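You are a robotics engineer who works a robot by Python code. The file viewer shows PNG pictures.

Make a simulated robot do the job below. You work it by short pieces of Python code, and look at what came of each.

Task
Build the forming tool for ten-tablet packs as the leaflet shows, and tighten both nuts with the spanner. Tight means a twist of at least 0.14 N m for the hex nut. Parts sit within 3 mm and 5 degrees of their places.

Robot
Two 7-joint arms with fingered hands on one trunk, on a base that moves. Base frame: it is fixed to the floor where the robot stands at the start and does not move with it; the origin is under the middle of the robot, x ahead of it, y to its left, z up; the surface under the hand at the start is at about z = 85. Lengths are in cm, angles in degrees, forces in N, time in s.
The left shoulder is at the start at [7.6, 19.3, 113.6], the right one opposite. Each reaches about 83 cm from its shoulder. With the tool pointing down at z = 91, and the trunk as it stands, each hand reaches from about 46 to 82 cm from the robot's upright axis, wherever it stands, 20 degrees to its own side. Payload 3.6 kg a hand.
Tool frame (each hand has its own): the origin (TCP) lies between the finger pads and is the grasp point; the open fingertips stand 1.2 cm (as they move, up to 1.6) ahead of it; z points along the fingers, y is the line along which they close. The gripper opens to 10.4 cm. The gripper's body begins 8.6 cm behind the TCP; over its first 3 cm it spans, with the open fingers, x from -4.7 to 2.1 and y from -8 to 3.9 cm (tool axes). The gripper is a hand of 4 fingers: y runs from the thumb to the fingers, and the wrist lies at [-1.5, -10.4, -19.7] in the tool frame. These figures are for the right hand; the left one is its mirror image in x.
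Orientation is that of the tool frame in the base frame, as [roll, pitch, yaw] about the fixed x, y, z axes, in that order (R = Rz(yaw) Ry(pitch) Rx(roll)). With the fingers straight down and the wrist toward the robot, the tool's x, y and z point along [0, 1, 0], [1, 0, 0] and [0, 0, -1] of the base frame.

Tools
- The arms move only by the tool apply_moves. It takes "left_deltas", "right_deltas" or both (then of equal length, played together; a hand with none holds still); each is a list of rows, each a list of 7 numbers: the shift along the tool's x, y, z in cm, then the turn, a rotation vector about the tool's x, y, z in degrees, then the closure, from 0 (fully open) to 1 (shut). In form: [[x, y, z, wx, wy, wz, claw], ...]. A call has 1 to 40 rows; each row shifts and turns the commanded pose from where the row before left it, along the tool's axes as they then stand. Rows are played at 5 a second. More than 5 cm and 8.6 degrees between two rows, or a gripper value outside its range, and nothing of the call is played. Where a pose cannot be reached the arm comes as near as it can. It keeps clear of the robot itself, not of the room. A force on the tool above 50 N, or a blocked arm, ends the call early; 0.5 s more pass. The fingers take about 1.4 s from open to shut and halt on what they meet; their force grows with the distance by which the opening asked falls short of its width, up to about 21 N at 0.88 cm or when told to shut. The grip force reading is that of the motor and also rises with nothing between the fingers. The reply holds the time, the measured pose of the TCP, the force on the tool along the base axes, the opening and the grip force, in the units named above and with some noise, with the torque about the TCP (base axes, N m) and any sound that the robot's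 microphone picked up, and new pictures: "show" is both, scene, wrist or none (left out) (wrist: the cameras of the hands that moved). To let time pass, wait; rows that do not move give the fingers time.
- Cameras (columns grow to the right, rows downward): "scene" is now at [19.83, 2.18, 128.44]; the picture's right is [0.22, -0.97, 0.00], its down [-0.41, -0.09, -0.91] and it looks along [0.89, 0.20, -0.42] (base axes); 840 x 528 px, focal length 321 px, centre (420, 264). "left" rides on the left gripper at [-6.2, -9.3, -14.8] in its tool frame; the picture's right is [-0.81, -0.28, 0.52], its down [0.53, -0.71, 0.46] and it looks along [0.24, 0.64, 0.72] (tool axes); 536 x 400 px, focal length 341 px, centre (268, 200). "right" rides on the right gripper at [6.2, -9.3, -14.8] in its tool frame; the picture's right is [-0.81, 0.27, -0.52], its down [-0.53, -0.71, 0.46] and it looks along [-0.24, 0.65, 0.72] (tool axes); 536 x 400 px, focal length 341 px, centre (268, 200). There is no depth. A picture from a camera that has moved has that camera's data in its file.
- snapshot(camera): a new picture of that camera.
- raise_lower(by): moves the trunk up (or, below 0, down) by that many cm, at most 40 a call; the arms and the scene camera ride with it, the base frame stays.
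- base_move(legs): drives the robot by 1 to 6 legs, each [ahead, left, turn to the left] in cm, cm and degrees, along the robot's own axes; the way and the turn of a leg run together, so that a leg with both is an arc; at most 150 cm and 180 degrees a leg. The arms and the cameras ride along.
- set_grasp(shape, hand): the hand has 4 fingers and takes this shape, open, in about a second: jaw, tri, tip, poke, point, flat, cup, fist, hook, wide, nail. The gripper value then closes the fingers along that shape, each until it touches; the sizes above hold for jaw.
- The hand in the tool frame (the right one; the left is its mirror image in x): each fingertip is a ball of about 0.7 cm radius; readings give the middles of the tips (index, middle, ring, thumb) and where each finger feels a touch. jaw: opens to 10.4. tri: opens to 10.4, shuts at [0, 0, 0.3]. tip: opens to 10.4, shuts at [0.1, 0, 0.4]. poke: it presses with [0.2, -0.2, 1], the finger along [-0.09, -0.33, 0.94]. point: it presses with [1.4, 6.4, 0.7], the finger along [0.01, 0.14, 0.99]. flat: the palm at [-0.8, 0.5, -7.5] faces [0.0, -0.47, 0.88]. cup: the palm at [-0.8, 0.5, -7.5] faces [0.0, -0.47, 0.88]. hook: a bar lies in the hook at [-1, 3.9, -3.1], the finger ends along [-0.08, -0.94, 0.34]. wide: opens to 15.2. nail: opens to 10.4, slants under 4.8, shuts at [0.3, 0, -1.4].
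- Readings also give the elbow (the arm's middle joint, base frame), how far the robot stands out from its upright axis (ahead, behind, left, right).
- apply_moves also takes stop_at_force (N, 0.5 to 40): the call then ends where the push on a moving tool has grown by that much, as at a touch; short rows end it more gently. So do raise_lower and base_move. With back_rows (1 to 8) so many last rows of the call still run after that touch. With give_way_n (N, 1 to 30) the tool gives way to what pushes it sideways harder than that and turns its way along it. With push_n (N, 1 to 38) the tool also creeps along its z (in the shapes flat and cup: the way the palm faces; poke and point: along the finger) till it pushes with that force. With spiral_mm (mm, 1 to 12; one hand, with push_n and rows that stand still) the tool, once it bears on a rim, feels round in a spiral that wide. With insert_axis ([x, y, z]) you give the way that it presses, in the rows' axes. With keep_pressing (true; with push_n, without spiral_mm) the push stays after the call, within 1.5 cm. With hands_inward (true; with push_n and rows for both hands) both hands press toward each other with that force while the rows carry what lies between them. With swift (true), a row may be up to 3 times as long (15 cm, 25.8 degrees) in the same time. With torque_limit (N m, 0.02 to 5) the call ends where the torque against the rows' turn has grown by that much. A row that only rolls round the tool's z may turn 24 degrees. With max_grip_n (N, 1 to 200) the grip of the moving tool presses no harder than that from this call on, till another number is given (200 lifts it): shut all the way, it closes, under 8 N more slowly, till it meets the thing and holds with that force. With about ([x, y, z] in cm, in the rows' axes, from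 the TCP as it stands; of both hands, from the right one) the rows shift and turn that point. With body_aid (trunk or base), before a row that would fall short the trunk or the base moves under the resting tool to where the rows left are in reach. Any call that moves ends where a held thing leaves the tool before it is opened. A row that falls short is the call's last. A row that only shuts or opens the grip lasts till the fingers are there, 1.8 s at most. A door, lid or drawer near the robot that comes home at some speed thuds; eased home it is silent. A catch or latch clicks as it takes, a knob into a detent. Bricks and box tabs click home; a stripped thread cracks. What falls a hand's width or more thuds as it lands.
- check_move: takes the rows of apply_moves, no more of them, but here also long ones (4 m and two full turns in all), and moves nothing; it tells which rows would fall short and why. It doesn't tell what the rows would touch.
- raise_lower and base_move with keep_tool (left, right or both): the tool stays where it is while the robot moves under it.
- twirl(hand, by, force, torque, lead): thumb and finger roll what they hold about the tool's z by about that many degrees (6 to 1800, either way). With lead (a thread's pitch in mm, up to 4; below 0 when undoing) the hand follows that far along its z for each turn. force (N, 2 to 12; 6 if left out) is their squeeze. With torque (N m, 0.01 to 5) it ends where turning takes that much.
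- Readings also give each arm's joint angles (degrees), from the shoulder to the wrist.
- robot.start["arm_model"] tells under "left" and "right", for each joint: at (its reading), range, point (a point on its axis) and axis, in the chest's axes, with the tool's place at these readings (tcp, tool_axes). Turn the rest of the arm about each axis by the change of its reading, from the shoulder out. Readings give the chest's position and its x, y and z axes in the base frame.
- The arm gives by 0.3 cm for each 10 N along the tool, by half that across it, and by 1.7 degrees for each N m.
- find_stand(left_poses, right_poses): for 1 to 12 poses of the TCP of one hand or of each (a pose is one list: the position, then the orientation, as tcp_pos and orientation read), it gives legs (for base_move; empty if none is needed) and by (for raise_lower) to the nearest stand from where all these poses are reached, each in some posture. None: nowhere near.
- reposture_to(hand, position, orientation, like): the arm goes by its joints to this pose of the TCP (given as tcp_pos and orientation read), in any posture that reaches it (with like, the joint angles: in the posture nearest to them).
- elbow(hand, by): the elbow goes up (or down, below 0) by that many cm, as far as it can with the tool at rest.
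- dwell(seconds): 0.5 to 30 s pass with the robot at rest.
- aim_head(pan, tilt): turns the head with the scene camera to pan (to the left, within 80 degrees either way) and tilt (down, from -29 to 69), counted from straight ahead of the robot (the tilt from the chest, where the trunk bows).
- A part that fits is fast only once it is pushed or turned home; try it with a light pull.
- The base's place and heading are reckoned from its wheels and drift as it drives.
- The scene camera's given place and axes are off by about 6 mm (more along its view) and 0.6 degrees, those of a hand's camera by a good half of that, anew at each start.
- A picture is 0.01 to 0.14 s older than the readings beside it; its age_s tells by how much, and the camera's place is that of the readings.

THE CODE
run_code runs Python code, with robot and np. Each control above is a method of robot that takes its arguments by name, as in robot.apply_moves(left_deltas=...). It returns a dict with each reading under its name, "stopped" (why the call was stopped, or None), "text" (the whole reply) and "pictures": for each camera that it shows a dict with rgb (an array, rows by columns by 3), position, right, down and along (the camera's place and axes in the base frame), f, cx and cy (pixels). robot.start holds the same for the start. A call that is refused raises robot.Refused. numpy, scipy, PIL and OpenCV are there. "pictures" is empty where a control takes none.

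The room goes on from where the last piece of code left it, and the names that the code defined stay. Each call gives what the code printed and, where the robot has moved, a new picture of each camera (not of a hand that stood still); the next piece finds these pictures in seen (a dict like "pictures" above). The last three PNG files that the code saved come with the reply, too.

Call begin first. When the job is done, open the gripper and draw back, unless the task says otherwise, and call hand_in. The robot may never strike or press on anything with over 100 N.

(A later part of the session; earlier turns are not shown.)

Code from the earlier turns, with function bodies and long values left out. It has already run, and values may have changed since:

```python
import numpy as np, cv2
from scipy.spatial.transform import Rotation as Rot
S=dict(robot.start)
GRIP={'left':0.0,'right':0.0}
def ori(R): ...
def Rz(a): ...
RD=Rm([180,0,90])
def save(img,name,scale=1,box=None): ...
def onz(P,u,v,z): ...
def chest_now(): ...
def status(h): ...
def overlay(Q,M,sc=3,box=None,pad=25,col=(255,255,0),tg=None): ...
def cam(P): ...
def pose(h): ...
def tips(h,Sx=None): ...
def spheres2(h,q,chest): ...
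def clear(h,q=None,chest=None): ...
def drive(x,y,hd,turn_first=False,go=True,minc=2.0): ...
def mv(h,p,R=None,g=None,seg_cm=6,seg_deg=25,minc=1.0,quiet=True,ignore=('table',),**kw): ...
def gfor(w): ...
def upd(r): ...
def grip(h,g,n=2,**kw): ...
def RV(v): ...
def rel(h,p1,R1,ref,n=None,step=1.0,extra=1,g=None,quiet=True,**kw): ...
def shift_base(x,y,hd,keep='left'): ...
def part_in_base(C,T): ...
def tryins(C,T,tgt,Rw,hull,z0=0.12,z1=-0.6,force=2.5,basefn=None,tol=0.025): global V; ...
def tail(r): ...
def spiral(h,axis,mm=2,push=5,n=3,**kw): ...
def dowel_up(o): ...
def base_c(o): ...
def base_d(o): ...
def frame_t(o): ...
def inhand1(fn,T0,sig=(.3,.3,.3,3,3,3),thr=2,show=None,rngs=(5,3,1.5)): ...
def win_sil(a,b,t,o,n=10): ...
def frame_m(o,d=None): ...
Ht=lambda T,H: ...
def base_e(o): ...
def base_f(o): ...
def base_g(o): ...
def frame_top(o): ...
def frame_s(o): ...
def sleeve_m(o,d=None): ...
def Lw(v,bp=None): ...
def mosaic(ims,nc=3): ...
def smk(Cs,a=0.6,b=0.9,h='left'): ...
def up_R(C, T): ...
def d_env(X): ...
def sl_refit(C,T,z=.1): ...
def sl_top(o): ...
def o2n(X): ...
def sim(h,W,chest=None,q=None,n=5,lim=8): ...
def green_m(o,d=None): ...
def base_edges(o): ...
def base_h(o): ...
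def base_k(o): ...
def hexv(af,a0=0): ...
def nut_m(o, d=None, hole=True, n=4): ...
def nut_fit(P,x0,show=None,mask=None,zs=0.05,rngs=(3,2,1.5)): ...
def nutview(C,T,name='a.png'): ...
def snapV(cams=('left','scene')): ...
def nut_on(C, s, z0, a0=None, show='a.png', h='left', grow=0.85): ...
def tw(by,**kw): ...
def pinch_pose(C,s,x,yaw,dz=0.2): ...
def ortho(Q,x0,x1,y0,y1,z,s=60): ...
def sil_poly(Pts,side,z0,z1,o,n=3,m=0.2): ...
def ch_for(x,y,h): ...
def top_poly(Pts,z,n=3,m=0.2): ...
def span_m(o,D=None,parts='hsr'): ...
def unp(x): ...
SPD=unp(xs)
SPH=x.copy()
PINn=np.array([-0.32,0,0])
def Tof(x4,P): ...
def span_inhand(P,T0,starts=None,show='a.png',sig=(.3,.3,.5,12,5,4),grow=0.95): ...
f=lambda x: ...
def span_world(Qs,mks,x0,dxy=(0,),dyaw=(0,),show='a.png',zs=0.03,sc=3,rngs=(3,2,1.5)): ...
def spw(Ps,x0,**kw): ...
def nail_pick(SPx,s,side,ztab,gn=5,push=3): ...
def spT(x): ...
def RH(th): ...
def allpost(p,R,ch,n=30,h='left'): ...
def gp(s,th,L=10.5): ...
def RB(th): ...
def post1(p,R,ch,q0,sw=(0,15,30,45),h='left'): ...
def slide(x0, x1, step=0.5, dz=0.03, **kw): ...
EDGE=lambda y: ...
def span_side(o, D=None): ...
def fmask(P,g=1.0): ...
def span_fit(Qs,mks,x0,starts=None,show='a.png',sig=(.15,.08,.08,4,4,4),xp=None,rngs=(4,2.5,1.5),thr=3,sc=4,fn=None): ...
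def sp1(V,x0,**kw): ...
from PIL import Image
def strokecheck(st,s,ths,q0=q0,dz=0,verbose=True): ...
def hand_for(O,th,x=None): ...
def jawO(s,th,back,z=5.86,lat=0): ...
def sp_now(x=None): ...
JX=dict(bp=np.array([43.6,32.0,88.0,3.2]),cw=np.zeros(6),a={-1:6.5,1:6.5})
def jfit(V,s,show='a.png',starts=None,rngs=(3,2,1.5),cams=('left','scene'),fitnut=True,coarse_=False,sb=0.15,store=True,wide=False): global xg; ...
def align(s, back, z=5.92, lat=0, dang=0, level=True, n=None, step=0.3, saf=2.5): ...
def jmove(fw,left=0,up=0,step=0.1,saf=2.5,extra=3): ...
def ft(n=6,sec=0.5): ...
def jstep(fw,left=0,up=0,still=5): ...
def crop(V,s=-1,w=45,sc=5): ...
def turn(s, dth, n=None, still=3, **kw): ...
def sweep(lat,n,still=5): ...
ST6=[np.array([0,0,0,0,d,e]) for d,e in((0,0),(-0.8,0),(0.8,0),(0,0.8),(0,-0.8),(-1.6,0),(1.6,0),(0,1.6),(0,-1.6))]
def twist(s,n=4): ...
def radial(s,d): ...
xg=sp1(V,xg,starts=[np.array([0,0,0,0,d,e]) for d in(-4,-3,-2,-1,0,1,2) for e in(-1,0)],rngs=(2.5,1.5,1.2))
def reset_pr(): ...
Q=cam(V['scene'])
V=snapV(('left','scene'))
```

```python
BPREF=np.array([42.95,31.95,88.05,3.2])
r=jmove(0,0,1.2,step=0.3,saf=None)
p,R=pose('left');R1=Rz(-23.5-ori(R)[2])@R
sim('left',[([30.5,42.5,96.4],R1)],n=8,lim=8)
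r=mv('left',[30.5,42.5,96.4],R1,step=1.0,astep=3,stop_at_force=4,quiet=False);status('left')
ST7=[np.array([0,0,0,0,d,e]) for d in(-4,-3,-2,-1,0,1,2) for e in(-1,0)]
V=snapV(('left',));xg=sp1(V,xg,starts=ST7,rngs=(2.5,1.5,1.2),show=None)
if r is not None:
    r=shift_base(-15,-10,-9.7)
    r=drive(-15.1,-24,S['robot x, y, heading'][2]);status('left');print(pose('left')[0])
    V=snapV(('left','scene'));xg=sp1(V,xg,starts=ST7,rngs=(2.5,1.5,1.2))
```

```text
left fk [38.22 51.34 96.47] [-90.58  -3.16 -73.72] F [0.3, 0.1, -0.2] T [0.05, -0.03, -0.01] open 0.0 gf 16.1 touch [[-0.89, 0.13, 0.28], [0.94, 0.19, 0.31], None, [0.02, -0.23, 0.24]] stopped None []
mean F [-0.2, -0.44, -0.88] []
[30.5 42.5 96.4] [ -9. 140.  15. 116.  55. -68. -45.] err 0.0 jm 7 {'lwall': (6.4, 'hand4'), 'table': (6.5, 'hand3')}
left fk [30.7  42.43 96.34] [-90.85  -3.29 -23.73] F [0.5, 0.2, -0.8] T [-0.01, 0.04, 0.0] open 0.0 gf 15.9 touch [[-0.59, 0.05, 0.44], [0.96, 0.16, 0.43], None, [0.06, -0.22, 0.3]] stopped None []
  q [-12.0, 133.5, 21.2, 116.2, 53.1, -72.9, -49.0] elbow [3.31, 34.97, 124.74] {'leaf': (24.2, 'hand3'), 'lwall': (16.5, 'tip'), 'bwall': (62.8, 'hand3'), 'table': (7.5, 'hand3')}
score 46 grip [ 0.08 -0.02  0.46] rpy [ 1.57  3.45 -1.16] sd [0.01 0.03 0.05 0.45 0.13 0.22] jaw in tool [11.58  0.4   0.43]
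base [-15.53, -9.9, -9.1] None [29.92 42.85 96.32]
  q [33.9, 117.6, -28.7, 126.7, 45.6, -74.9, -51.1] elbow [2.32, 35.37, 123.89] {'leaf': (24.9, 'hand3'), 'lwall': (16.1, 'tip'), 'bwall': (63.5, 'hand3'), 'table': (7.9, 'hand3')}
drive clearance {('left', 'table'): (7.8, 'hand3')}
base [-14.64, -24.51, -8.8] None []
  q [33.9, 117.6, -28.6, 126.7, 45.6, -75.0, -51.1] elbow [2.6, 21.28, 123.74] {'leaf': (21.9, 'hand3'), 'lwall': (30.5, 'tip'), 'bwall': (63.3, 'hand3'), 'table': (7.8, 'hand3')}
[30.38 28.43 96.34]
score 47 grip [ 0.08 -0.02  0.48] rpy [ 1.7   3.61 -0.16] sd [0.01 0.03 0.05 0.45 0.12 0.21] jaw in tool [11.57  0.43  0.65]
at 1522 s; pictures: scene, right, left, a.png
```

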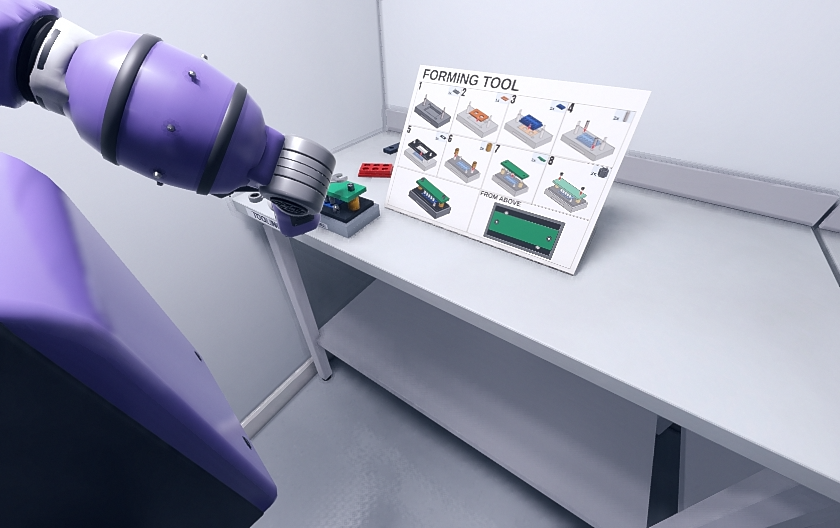

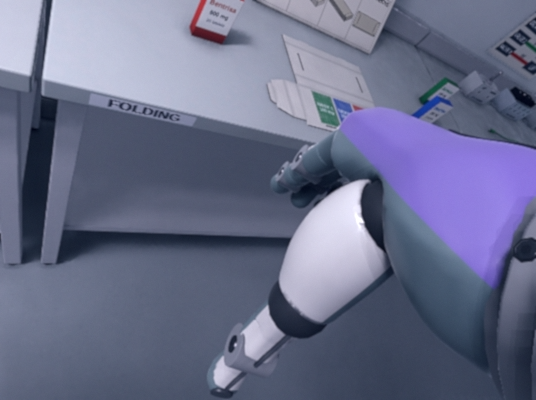

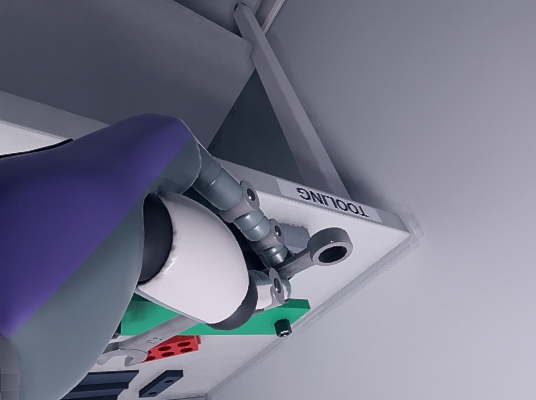

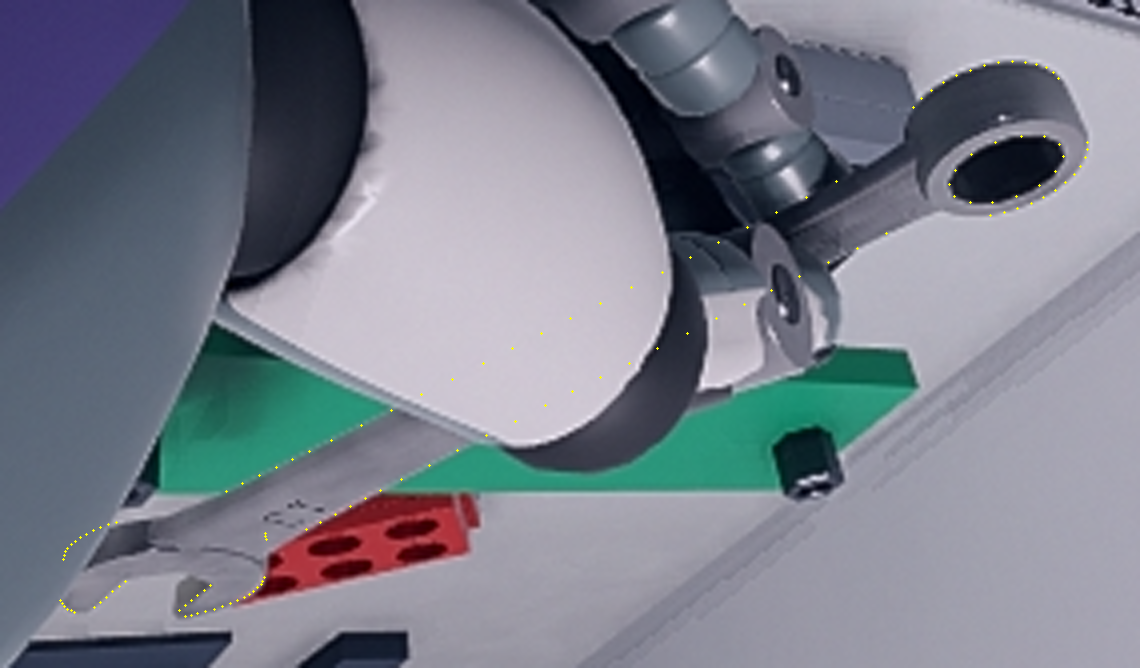

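```python
BP=BPREF.copy();BPn=BP.copy()
p,R=pose('left');R1=Rz(-32.3-ori(R)[2])@R
sim('left',[([32.3,13.3,96.3],R1),([32.3,13.3,92],R1),([33,13.3,85.4],R1)],n=6,lim=8)
r=mv('left',[32.3,13.3,96.3],R1,step=1.2,astep=3,stop_at_force=4,quiet=False);status('left')
r=mv('left',[32.3,13.3,92.5],R1,step=1.0,astep=3,stop_at_force=4,quiet=False);status('left')
V=snapV(('left','scene'));xg=sp1(V,xg,starts=ST7,rngs=(2.5,1.5,1.2),show=None)
reset_pr();JX['a'][1]=-28.7
x=jfit(V,-1,rngs=(6,4,2.5,1.5),sb=0.5,wide=True,fitnut=False,show=None,cams=('left',))
x=jfit(V,-1,sb=0.3,wide=True,fitnut=False,show='b.png',cams=('left',))
```

```text
[32.3 13.3 96.3] [ -2. 119.  16. 139.  50. -94. -40.] err 0.0 jm 5 {'table': (7.3, 'hand3')}
[32.3 13.3 92. ] [-12. 121.  17. 137.  45. -92. -34.] err 0.0 jm 7 {'table': (4.0, 'hand3')}
[33.  13.3 85.4] [-29. 126.  19. 130.  38. -88. -25.] err 0.0 jm 14 {'table': (0.5, 'tip')}
left fk [32.35 13.27 96.39] [-90.64  -3.13 -32.47] F [-0.3, 0.9, -1.0] T [0.0, 0.03, 0.04] open 0.0 gf 16.1 touch [[-0.72, 0.02, 0.24], [1.04, 0.17, 0.4], None, [0.12, -0.29, 0.4]] stopped None []
  q [-0.7, 121.0, 14.2, 138.6, 51.0, -92.2, -39.0] elbow [11.54, 17.48, 122.97] {'leaf': (21.1, 'tip'), 'lwall': (35.7, 'elbow'), 'bwall': (62.5, 'hand3'), 'table': (7.4, 'hand3')}
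left fk [32.23 13.43 92.47] [-90.6   -3.07 -32.4 ] F [0.1, 0.4, -0.5] T [0.04, 0.01, 0.0] open 0.0 gf 16.1 touch [[-0.77, 0.03, 0.29], [0.96, 0.21, 0.4], None, [0.14, -0.25, 0.27]] stopped None []
  q [-9.9, 122.3, 14.3, 137.1, 45.5, -90.7, -32.9] elbow [13.86, 16.85, 121.56] {'leaf': (19.6, 'tip'), 'lwall': (36.5, 'elbow'), 'bwall': (61.5, 'tip'), 'table': (4.4, 'hand3')}
score 48 grip [ 0.13 -0.06  0.51] rpy [1.35 3.5  1.3 ] sd [0.01 0.03 0.05 0.45 0.13 0.21] jaw in tool [11.61  0.37  0.97]
score 187 bp [42.9  31.84 87.96  3.52] cw [-0.06  0.03  0.05 -0.05 -0.05 -0.35] 
 xg [ 0.13 -0.15  0.44  0.9   2.46  0.95] nut a -37.5 (sd 0.0) 
 spanner rpy [  0.25  -0.6  -31.48] theta 148.5 | nut ahead -3.57 left 15.97, jaw top z 5.05, nut-jaw angle 11.7
score 185 bp [42.91 31.85 87.95  3.54] cw [-0.06  0.03  0.05 -0.05 -0.05 -0.35] 
 xg [ 0.12 -0.16  0.43  0.83  2.49  1.  ] nut a -37.5 (sd 0.0) 
 spanner rpy [  0.17  -0.57 -31.43] theta 148.6 | nut ahead -3.54 left 15.99, jaw top z 5.05, nut-jaw angle 11.7
at 1531 s; pictures: scene, left, b.png
```

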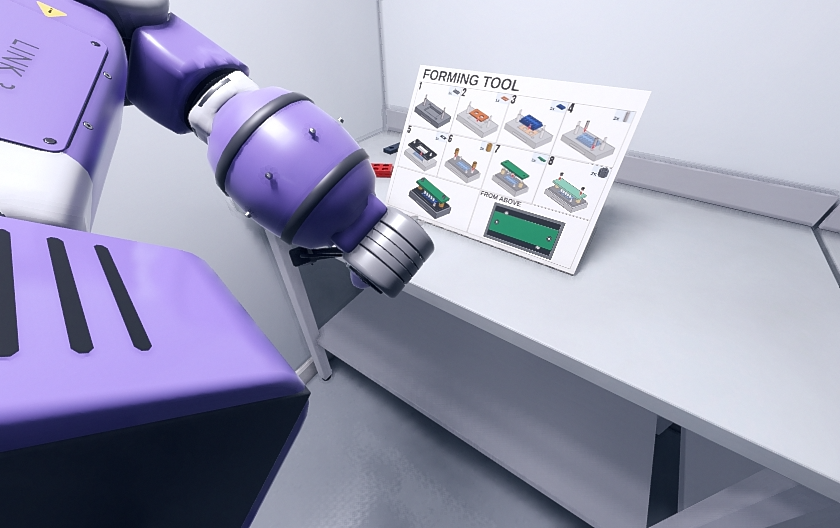

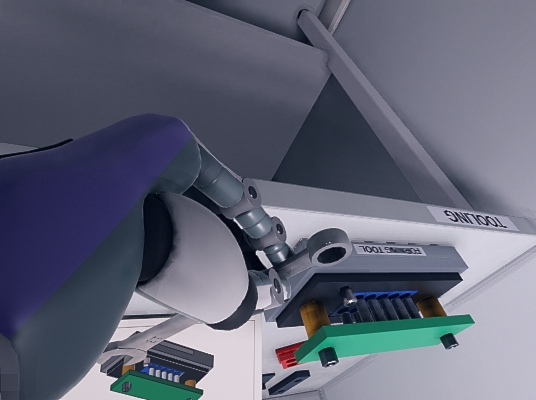

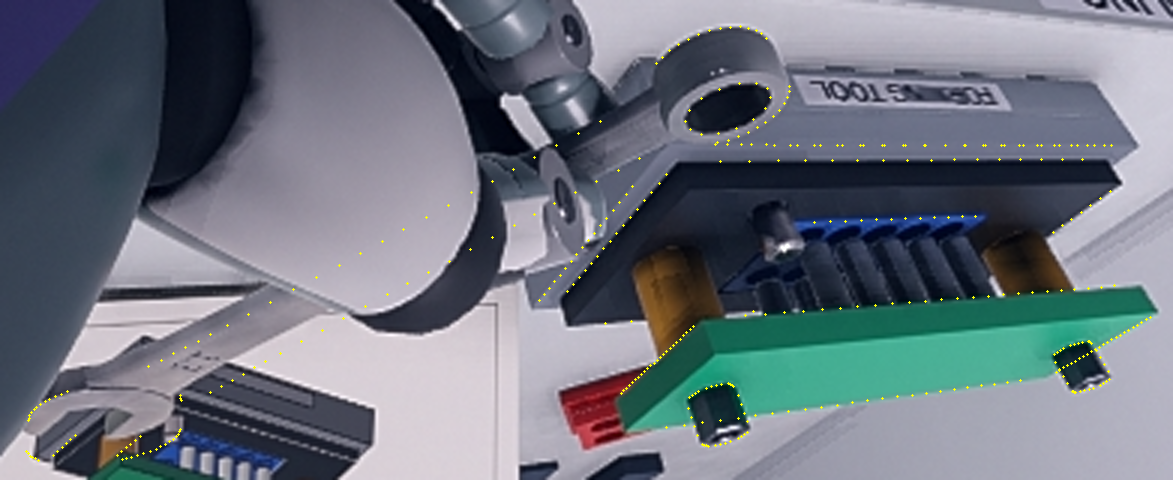

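```python
R1=Rot.from_euler('xyz',[-90.5,-2.0,-32.3],degrees=True).as_matrix()
r=mv('left',[32.95,13.1,87.6],R1,step=0.6,astep=2,stop_at_force=3,quiet=False)
p,R=pose('left');r=rel('left',np.array([33.0,13.1,86.1]),R1,(p,R),step=0.25,stop_at_force=3,quiet=False)
V=snapV(('left',));xg=sp1(V,np.array([0.1,-0.05,0.47,1.3,3.5,0.8]),starts=ST7+[np.array([0,0,0,0,0,1.])],rngs=(2.5,1.5,1.2));print(sp_now())
Q=cam(V['left']);ys=np.linspace(14,50,30);E=np.array([[EDGE(y),y,84.95,-0.03,1,0] for y in ys])
save(overlay(Q,E,3,(230,180,536,300)),'b.png')
```

```text
left fk [33.15 13.02 87.64] [-90.57  -2.59 -32.27] F [-0.7, 0.8, -0.8] T [0.04, 0.03, 0.02] open 0.0 gf 15.8 touch [[-0.75, 0.1, 0.3], [1.13, 0.15, 0.29], None, [0.09, -0.39, 0.27]] stopped None []
left fk [32.94 13.12 86.13] [-90.55  -1.54 -32.19] F [0.7, -0.2, -0.1] T [0.01, 0.04, 0.03] open 0.0 gf 16.4 touch [[-0.88, -0.04, 0.24], [0.9, 0.19, 0.37], None, [-0.09, -0.25, 0.25]] stopped None []
score 30 grip [ 0.03 -0.04  0.44] rpy [1.75 5.33 1.09] sd [0.01 0.03 0.06 0.58 0.13 0.29] jaw in tool [11.5   0.76  0.86]
(array([43.13,  7.71, 85.67]), array([  1.16,   3.8 , -31.15]))
at 1536 s; pictures: scene, left, a.png, b.png
```

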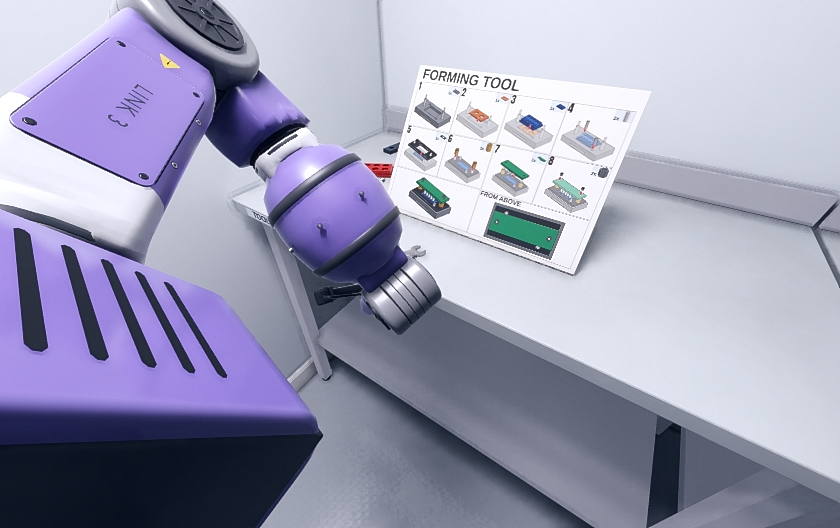

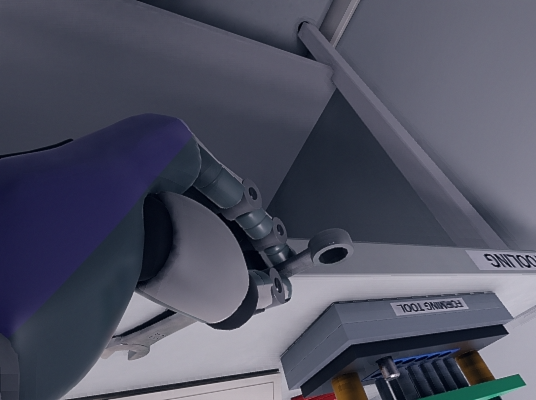

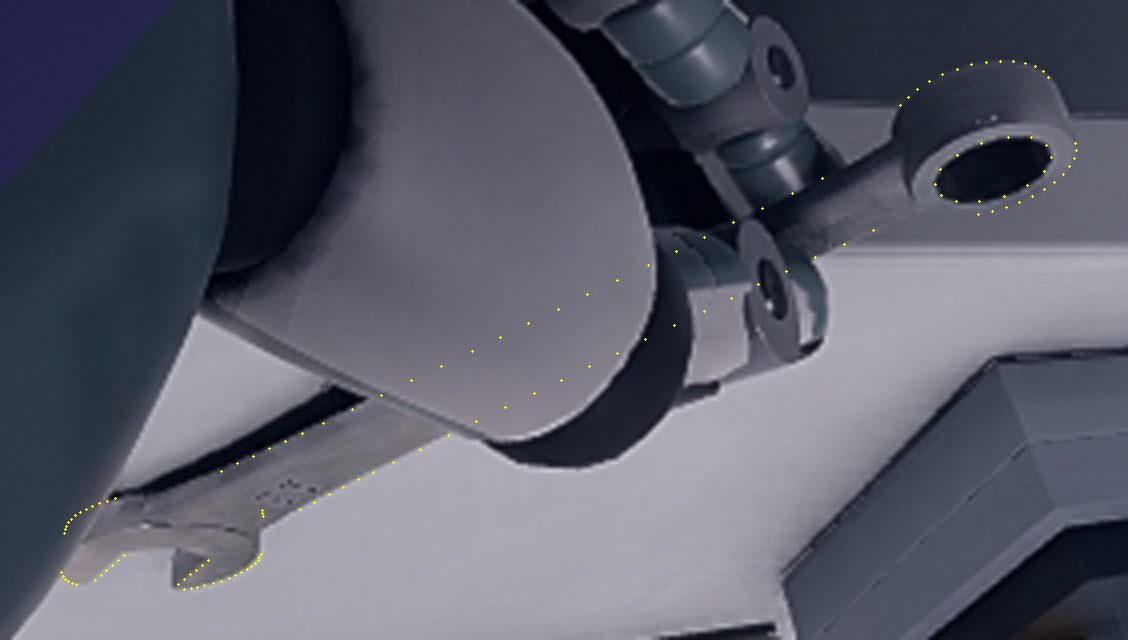

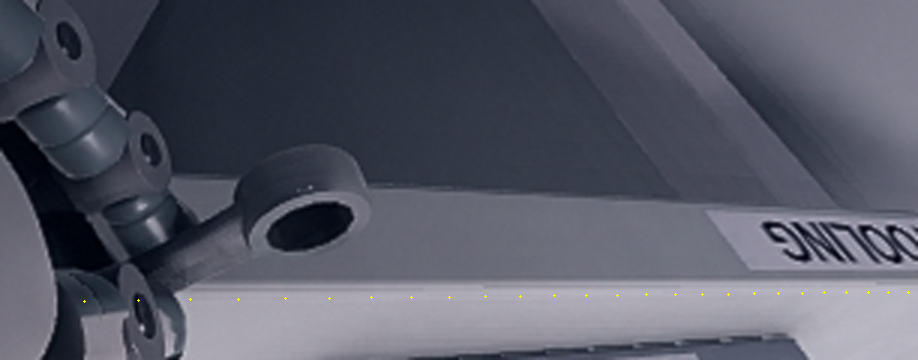

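```python
R1=Rot.from_euler('xyz',[-90.0,0,-32.3],degrees=True).as_matrix()
p,R=pose('left');r=rel('left',np.array([32.95,13.1,85.22]),R1,(p,R),step=0.1,stop_at_force=3,quiet=False,extra=3);print(r.get('left_mean force'))
V=snapV(('left',));xg=sp1(V,np.array([0.05,-0.05,0.45,1,0,0.8]),starts=[np.array([0,0,0,0,d,e]) for d in(-2,-1,0,1,2) for e in(-1,0,1)],rngs=(2.5,1.5,1.2));print(sp_now())
```

```text
left fk [32.86 13.1  85.2 ] [-90.15  -0.04 -32.28] F [0.0, -0.8, -0.2] T [-0.06, -0.01, 0.0] open 0.0 gf 16.3 touch [[-0.92, 0.13, 0.38], [0.71, 0.11, 0.29], None, [-0.07, -0.33, 0.22]] stopped None []
[0.06, 0.04, -0.34]
score 49 grip [-0.07 -0.01  0.45] rpy [ 1.03 -0.08 -0.29] sd [0.01 0.03 0.05 0.38 0.11 0.21] jaw in tool [11.43 -0.3   0.6 ]
(array([42.84,  7.5 , 85.5 ]), array([  0.89,  -0.12, -32.56]))
at 1538 s; pictures: scene, left, a.png
```

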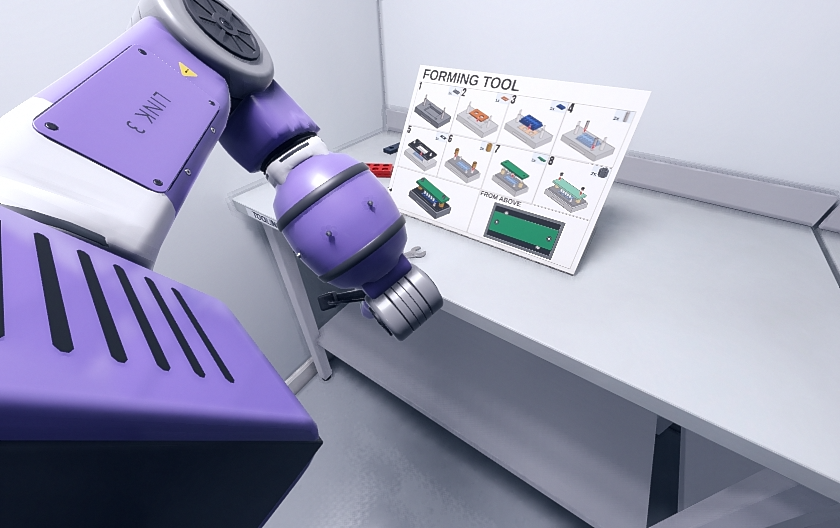

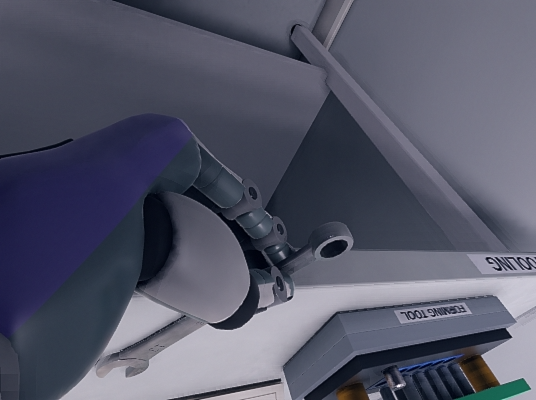

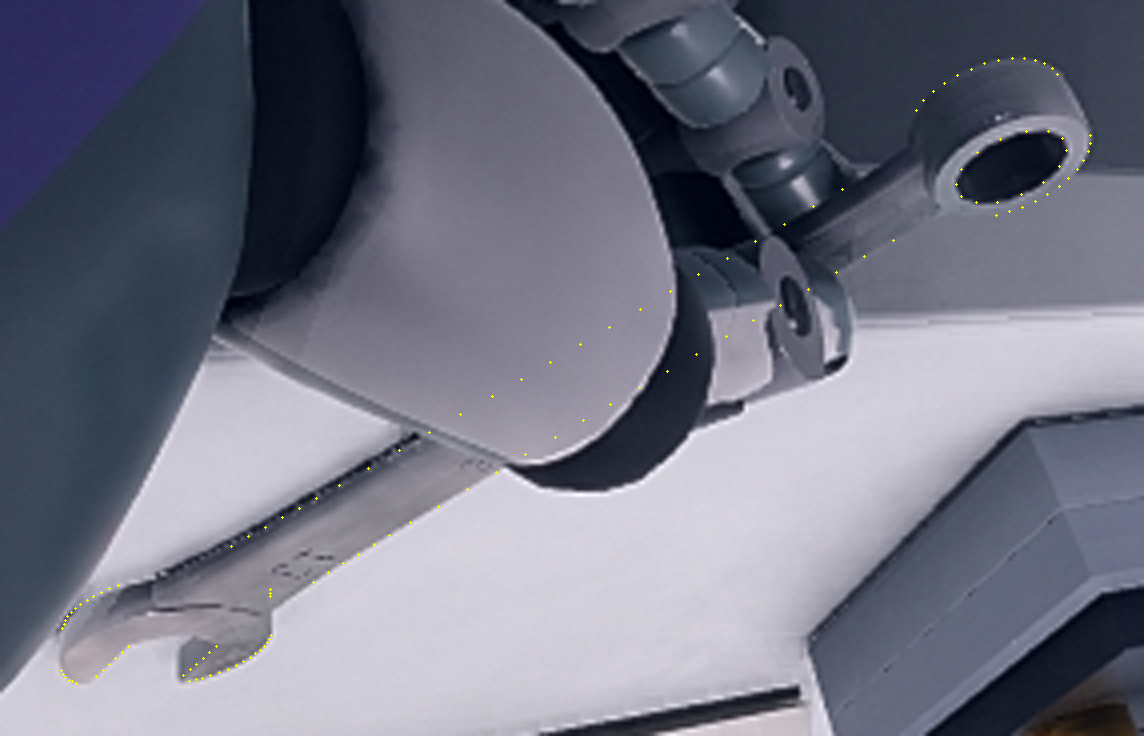

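```python
p,R=pose('left');r=rel('left',p+[0.2,0,-0.03],R,(p,R),step=0.1,stop_at_force=3,quiet=False)
r=grip('left',1.0,n=3,max_grip_n=5)
r=grip('left',gfor(0.9),n=3)
V=snapV(('left',));xg=sp1(V,xg,starts=[np.array([0,0,0,0,d,e]) for d in(-2,-1,0,1) for e in(-1,0,1)],rngs=(2.5,1.5,1.2),show=None);print(sp_now())
r=grip('left',gfor(2.2),n=3)
V=snapV(('left',));xg=sp1(V,xg,starts=[np.array([0,0,0,0,d,e]) for d in(-2,-1,0,1) for e in(-1,0,1)],rngs=(2.5,1.5,1.2));print(sp_now(),S['left_touch'] if 'left_touch' in S else None)
```

```text
left fk [33.03 13.11 85.25] [-90.05  -0.12 -32.22] F [-0.8, 0.7, -0.5] T [-0.01, 0.02, -0.02] open 0.0 gf 15.6 touch [[-0.93, 0.05, 0.47], [0.75, 0.09, 0.27], None, [-0.09, -0.31, 0.28]] stopped None []
left fk [32.94 13.13 85.17] [-90.13   0.03 -32.15] F [-0.6, 0.6, -1.2] T [-0.01, 0.0, 0.0] open 0.0 gf 5.4 touch [[-0.82, 0.08, 0.39], [0.92, 0.13, 0.38], None, [-0.02, -0.33, 0.25]] stopped None []
left fk [33.03 13.13 85.17] [-90.11  -0.09 -32.2 ] F [0.1, -0.4, 0.2] T [0.0, -0.01, -0.01] open 0.9 gf 0.1 touch None stopped None []
score 51 grip [-0.01  0.07  0.38] rpy [-1.08 -0.58  0.32] sd [0.01 0.03 0.05 0.31 0.12 0.22] jaw in tool [11.49 -0.32  0.66]
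(array([43.1 ,  7.57, 85.51]), array([ -1.19,  -0.67, -31.88]))
left fk [33.03 13.13 85.17] [-90.11  -0.09 -32.2 ] F [0.2, -0.2, 0.1] T [0.01, -0.02, -0.04] open 2.1 gf 0.0 touch None stopped None []
score 59 grip [-0.01  0.06  0.37] rpy [-1.03 -0.55  0.39] sd [0.01 0.03 0.05 0.3  0.12 0.22] jaw in tool [11.48 -0.32  0.66]
(array([43.1 ,  7.58, 85.51]), array([ -1.13,  -0.64, -31.81])) None
at 1543 s; pictures: scene, left, a.png
```

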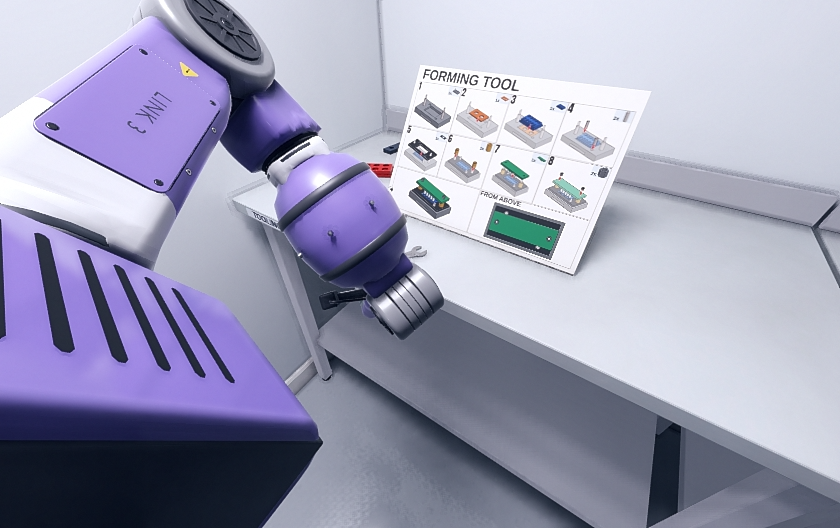

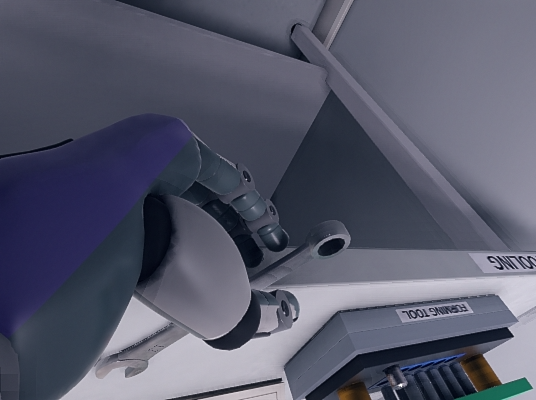

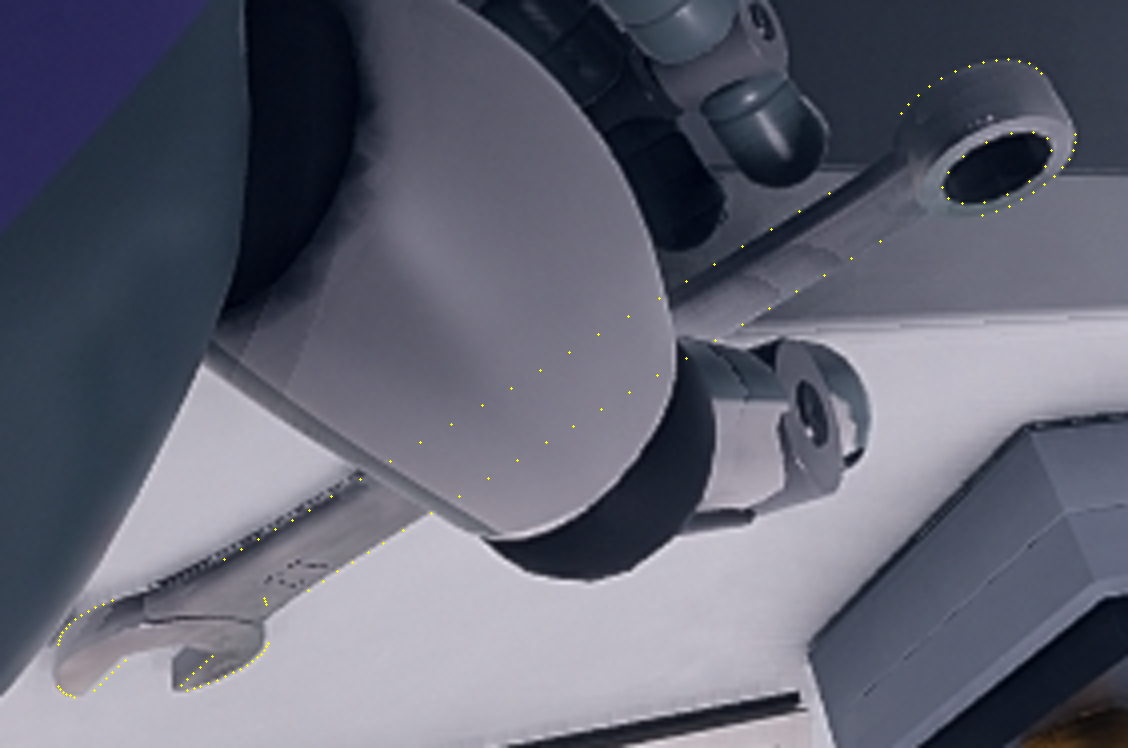

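```python
O_,e_=sp_now();SPx=np.r_[O_[:2],85.5,e_[2]];print(SPx,SPH)
p,R=pose('left');r=rel('left',p-R[:,2]*4.5,R,(p,R),step=0.5,stop_at_force=3,quiet=False)
p,R=pose('left');r=mv('left',p+[0,0,9],R,step=1.5,stop_at_force=4,quiet=False);status('left')
r=mv('left',[34,15,101],R,step=1.5,stop_at_force=4,quiet=False);status('left')
p,R=pose('left');Rg=Rz(SPx[3]+90)@RD
rv=Rot.from_matrix(R.T@Rg).as_rotvec(degrees=True);print(rv,np.linalg.norm(rv))
a=np.linalg.norm(rv);u=rv/a
for uu,aa in((u,a),(-u,360-a)):
    print('axis',uu,aa);sim('left',[(p,R@Rot.from_rotvec(uu*aa*t,degrees=True).as_matrix()) for t in np.linspace(0,1,7)[1:]],n=4,lim=10)
```

```text
[ 43.1    7.58  85.5  -31.81] [ 42.65 -10.89  85.56 -86.84]
left fk [30.81  9.37 85.19] [-90.03  -0.17 -32.11] F [-0.5, -0.2, 0.1] T [0.01, -0.01, 0.02] open 2.1 gf 0.1 touch None stopped None []
left fk [30.79  9.35 94.24] [-90.12  -0.06 -32.24] F [0.6, 1.0, -0.2] T [-0.01, -0.01, -0.01] open 2.1 gf 0.1 touch None stopped None []
  q [-15.3, 128.7, 24.5, 140.2, 55.1, -97.4, -28.9] elbow [16.68, 14.19, 122.92] {'leaf': (21.3, 'tip'), 'lwall': (39.5, 'elbow'), 'bwall': (63.1, 'tip'), 'table': (6.7, 'hand3')}
left fk [ 33.96  15.01 100.96] [-90.12  -0.14 -32.3 ] F [-0.7, 0.5, -0.2] T [-0.01, 0.01, -0.05] open 2.1 gf 0.0 touch None stopped None []
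  q [7.8, 117.3, 15.9, 134.7, 56.1, -95.2, -53.1] elbow [9.06, 19.01, 123.19] {'leaf': (21.3, 'tip'), 'lwall': (34.2, 'elbow'), 'bwall': (61.4, 'tip'), 'table': (10.8, 'hand3')}
[ -0.7  126.97 127.23] 179.74871802896453
axis [-0.    0.71  0.71] 179.74871802896453
[ 34.  15. 101.] [ 23. 115.   1. 140.  53. -90. -84.] err 0.0 jm 4 {}
[ 34.  15. 101.] [  38.  122.  -16.  142.   55.  -77. -115.] err 0.0 jm 2 {}
[ 34.  15. 101.] [  43.  132.  -24.  139.   61.  -62. -149.] err 0.0 jm 5 {}
[ 34.  15. 101.] [ 41. 140. -25. 134.  73. -51. 174.] err 0.0 jm -2 {}
[ 34.  15. 101.] [ 36. 145. -23. 127.  85. -48. 135.] err 0.0 jm 2 {}
[ 34.  15. 101.] [ 30. 146. -17. 120.  93. -52. 101.] err 0.0 jm 1 {}
axis [ 0.   -0.71 -0.71] 180.25128197103547
[ 34.  15. 101.] [  0. 119.  25. 128.  61. -98. -27.] err 0.0 jm 16 {}
[ 34.  15. 101.] [  -3.  118.   32.  121.   65. -100.   -3.] err 0.0 jm 15 {}
[ 34.  15. 101.] [  -3.  115.   36.  116.   67. -101.   19.] err 0.0 jm 14 {}
[ 34.  15. 101.] [  -1.  110.   39.  114.   68. -103.   42.] err 0.0 jm 12 {}
[ 34.  15. 101.] [   3.  102.   42.  116.   67. -105.   65.] err 0.0 jm 10 {}
[ 34.  15. 101.] [   6.   93.   45.  120.   64. -108.   90.] err 0.0 jm 7 {}
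at 1555 s; pictures: scene, left
```

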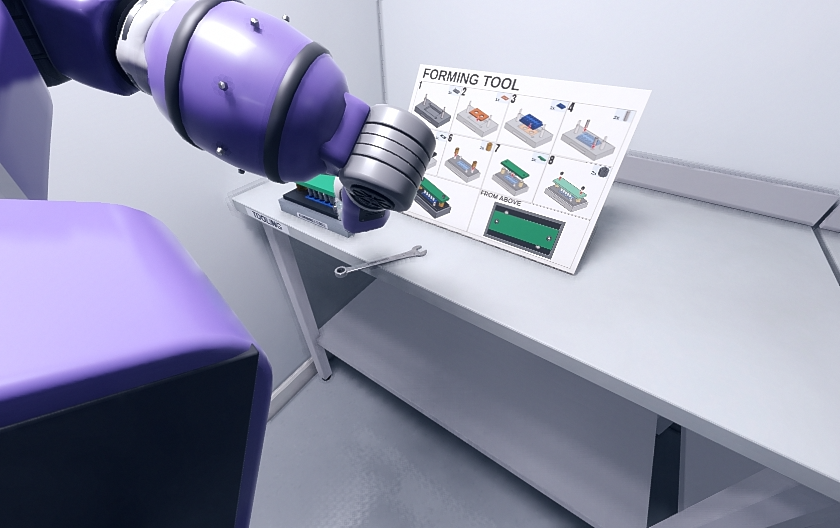

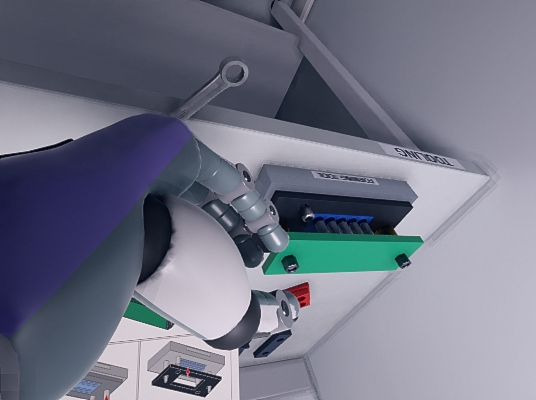

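```python
p,R=pose('left');ok=True
for t in np.linspace(0,1,7)[1:]:
    r=mv('left',p,R@Rot.from_rotvec(-u*(360-a)*t,degrees=True).as_matrix(),stop_at_force=5)
    if r is None: ok=False;break
status('left');print(pose('left')[0],ori(pose('left')[1]))
if ok:
    r=upd(robot.set_grasp(shape='nail',hand='left'));GRIP['left']=0
    r=grip('left',gfor(2.5),n=4,max_grip_n=200)
    print(PINn,S['left_fingertips'])
    Gp=SPx[:3]+Rz(SPx[3])@np.array([-4.8,SPD['yo'],0]);Rg=Rz(SPx[3]+90)@RD
    W=[(np.r_[Gp[:2],90.]-Rg@PINn,Rg),(np.r_[Gp[:2],85.]-Rg@PINn,Rg)]
    GH=SPH[:3]+Rz(SPH[3])@np.array([-4.8,SPD['yo'],0]);RH=Rz(SPH[3]+90)@RD
    W+=[(np.r_[GH[:2],85.]-RH@PINn,RH)]
    sim('left',W,n=8,lim=12)
```

```text
q [7.7, 93.6, 42.5, 120.1, 63.7, -107.3, 89.7] elbow [4.4, 23.64, 113.09] {'leaf': (21.4, 'tip'), 'lwall': (29.7, 'elbow'), 'bwall': (59.4, 'hand3'), 'table': (14.7, 'tip')}
[ 33.96  15.03 100.89] [179.93  -0.28 147.94]
left fk [ 33.96  15.02 100.9 ] [179.93  -0.29 147.94] F [0.1, -0.4, -0.2] T [-0.03, 0.01, -0.03] open 2.58 gf 0.0 touch None stopped None []
[-0.32  0.    0.  ] [[-0.17, 2.01, -1.37], [0.86, -0.36, -4.72], [2.56, -0.73, -5.57], [-0.22, -1.96, -1.53]]
[38.6 10.1 90. ] [-13. 109.  35. 117.  62. -86. 112.] err 0.0 jm 27 {'table': (5.6, 'tip')}
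[38.6 10.1 85. ] [-20. 111.  33. 116.  57. -80. 118.] err 0.0 jm 28 {'leaf': (11.7, 'fing'), 'table': (0.6, 'tip')}
[42.2 -5.8 85. ] [-25. 123.  37. 118.  51. -51.  90.] err 0.0 jm 24 {'leaf': (7.4, 'hand3'), 'table': (0.6, 'tip')}
at 1570 s; pictures: scene, left
```

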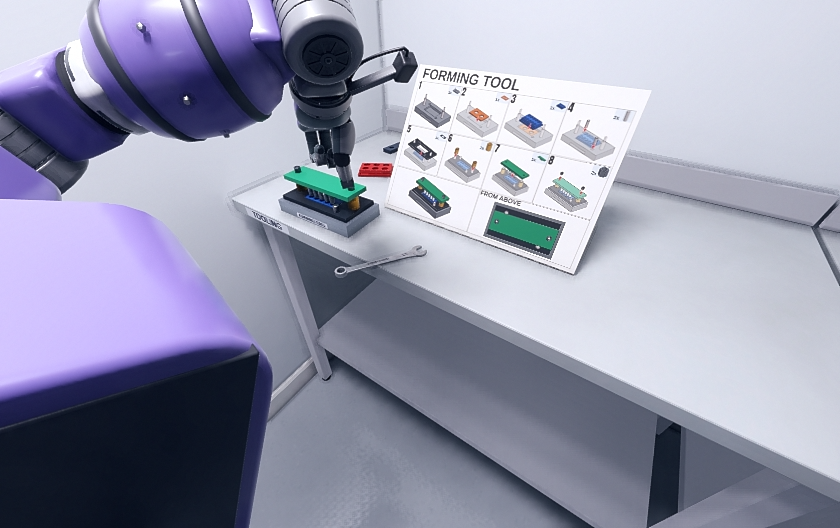

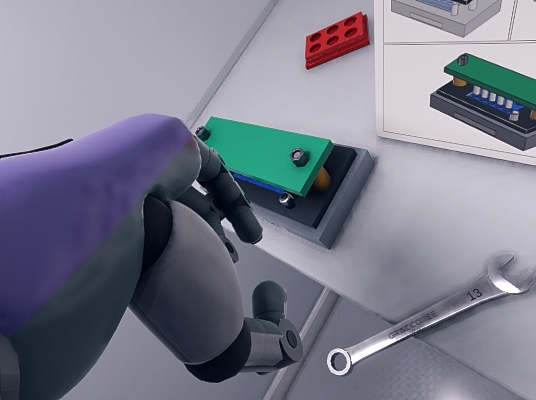

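```python
r=mv('left',np.r_[Gp[:2],88.5]-Rg@PINn,Rg,step=2,stop_at_force=4,quiet=False);status('left')
V=snapV(('left','scene'))
SPn=spw([V['left']],SPx);print(SPn)
```

```text
left fk [38.6   9.91 88.59] [179.96  -0.08 148.21] F [-0.8, -0.3, 0.2] T [-0.01, 0.0, 0.01] open 2.58 gf 0.0 touch None stopped None []
  q [-15.5, 109.4, 36.2, 116.6, 60.4, -85.3, 113.0] elbow [11.26, 20.26, 116.61] {'leaf': (12.8, 'tip'), 'lwall': (33.2, 'elbow'), 'bwall': (54.1, 'fing'), 'table': (4.2, 'tip')}
spanner [ 43.31   7.39  85.5  -31.53] score 53
[ 43.31   7.39  85.5  -31.53]
at 1577 s; pictures: scene, left, a.png
```

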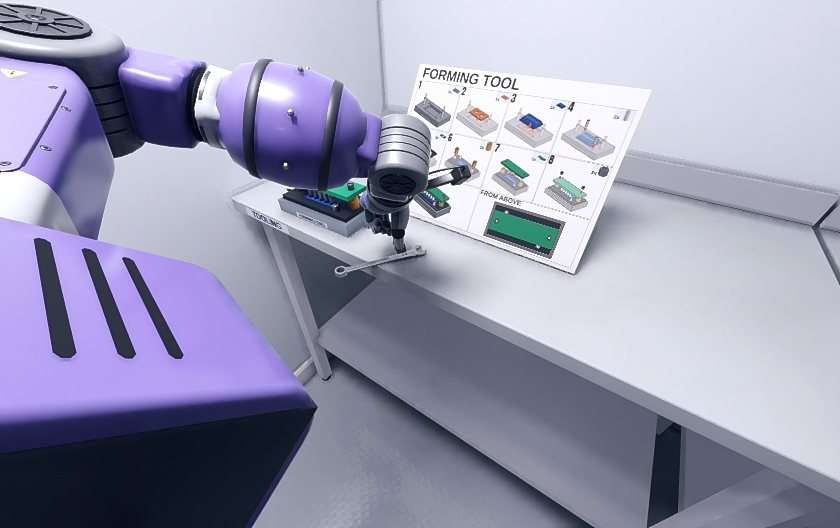

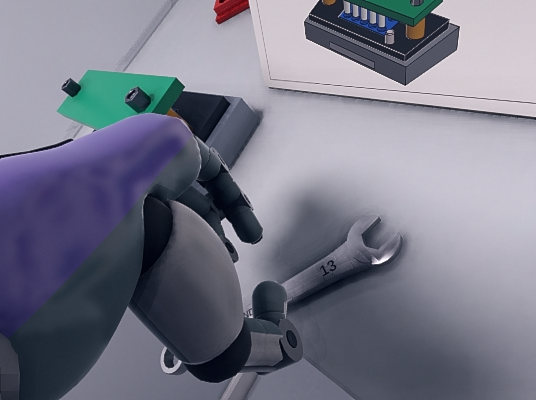

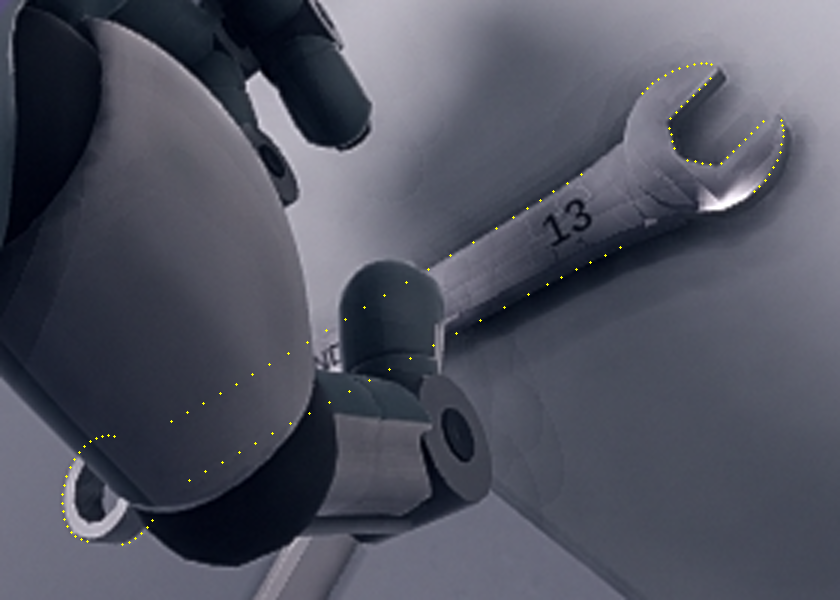

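```python
SPx=SPn.copy()
r=grip('left',gfor(2.3),n=3)
Gp=SPx[:3]+Rz(SPx[3])@np.array([-7.3,SPD['yo'],0]);Rg=Rz(SPx[3]+90)@RD;print(Gp)
p,R=pose('left');r=rel('left',np.r_[Gp[:2],87.5]-Rg@PINn,Rg,(p,R),step=0.6,stop_at_force=3)
r=nail_pick(SPx,-7.3,1,84.95,gn=4,push=0)
p,R=pose('left');print('tips world',tips('left')@R.T+p)
V=snapV(('left','scene'));SPn=spw([V['left']],SPx)
```

```text
left fk [38.55  9.94 88.52] [-179.93   -0.06  148.25] F [-0.8, 0.2, 0.3] T [0.01, 0.03, 0.0] open 2.34 gf 0.1 touch None stopped None []
[36.98 11.03 85.5 ]
left fk [36.64 11.26 84.22] [179.55   0.06 148.29] F [0.2, 0.9, 1.5] T [-0.01, -0.02, -0.01] open 2.28 gf 0.1 touch [[-0.61, 1.44, -0.63], None, None, None] stopped stopped in row 10 (left hand): the force on the tool changed by as much as was asked; the commanded pose now lies on the row's line, as far along as the tool got []
left fk [36.71 11.2  84.32] [179.58   0.22 148.31] F [-0.5, 0.1, 2.9] T [-0.02, -0.03, -0.01] open 0.81 gf 4.1 touch [[-0.15, 0.62, -0.83], None, None, [-0.2, -0.84, -0.93]] stopped None []
tips world [[37.51 11.9  85.57]
 [35.7  11.27 89.63]
 [34.18 11.93 90.38]
 [36.1   9.89 85.83]]
spanner [ 43.25   7.23  85.5  -34.62] score 31
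at 1585 s; pictures: scene, left, a.png
```

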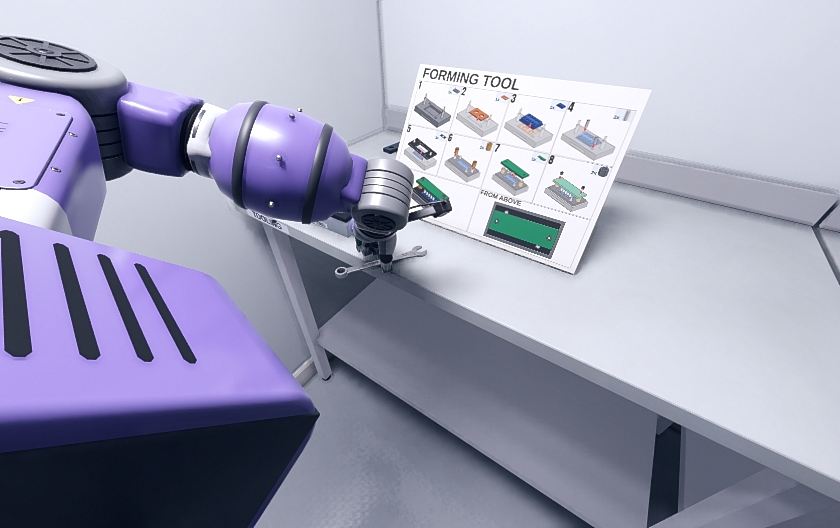

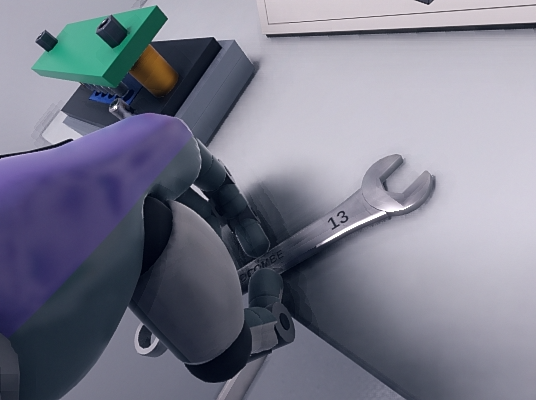

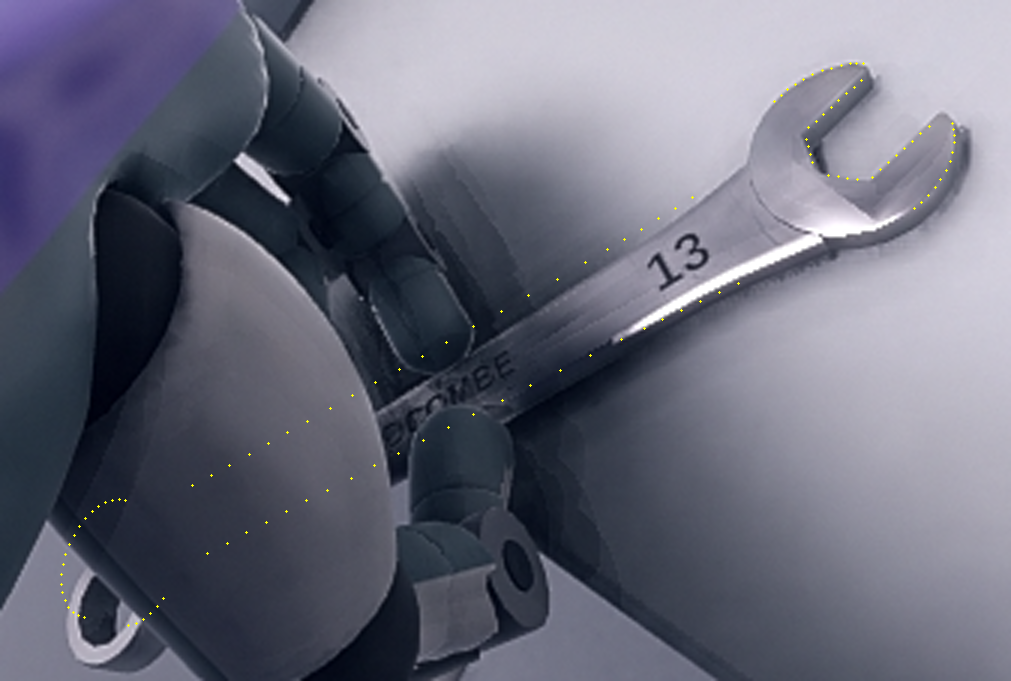

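```python
SPn=spw([V['left']],SPx,dxy=(-0.1,0.1),dyaw=(-1,0,1),show=None);SPx=SPn.copy()
x1=SPx.copy();x1[:2]+=Rz(SPx[3])[:2,0]*3.8
r=slide(SPx,x1,step=0.3,dz=0.08,stop_at_force=5,quiet=False)
V=snapV(('left','scene'));SPn=spw([V['left']],x1,dxy=(-0.15,0.15),dyaw=(-2,0,2));print(x1)
```

```text
spanner [ 43.25   7.23  85.5  -31.16] score 46
left fk [39.85  9.17 84.32] [179.61   0.16 148.22] F [-0.1, 0.9, 3.3] T [0.0, -0.01, -0.01] open 0.8 gf 3.7 touch [[-0.08, 0.58, -0.94], None, None, [-0.23, -0.77, -1.03]] stopped None []
spanner [ 46.42   5.26  85.49 -30.79] score 47
[ 46.5    5.26  85.5  -31.16]
at 1588 s; pictures: scene, left, a.png
```

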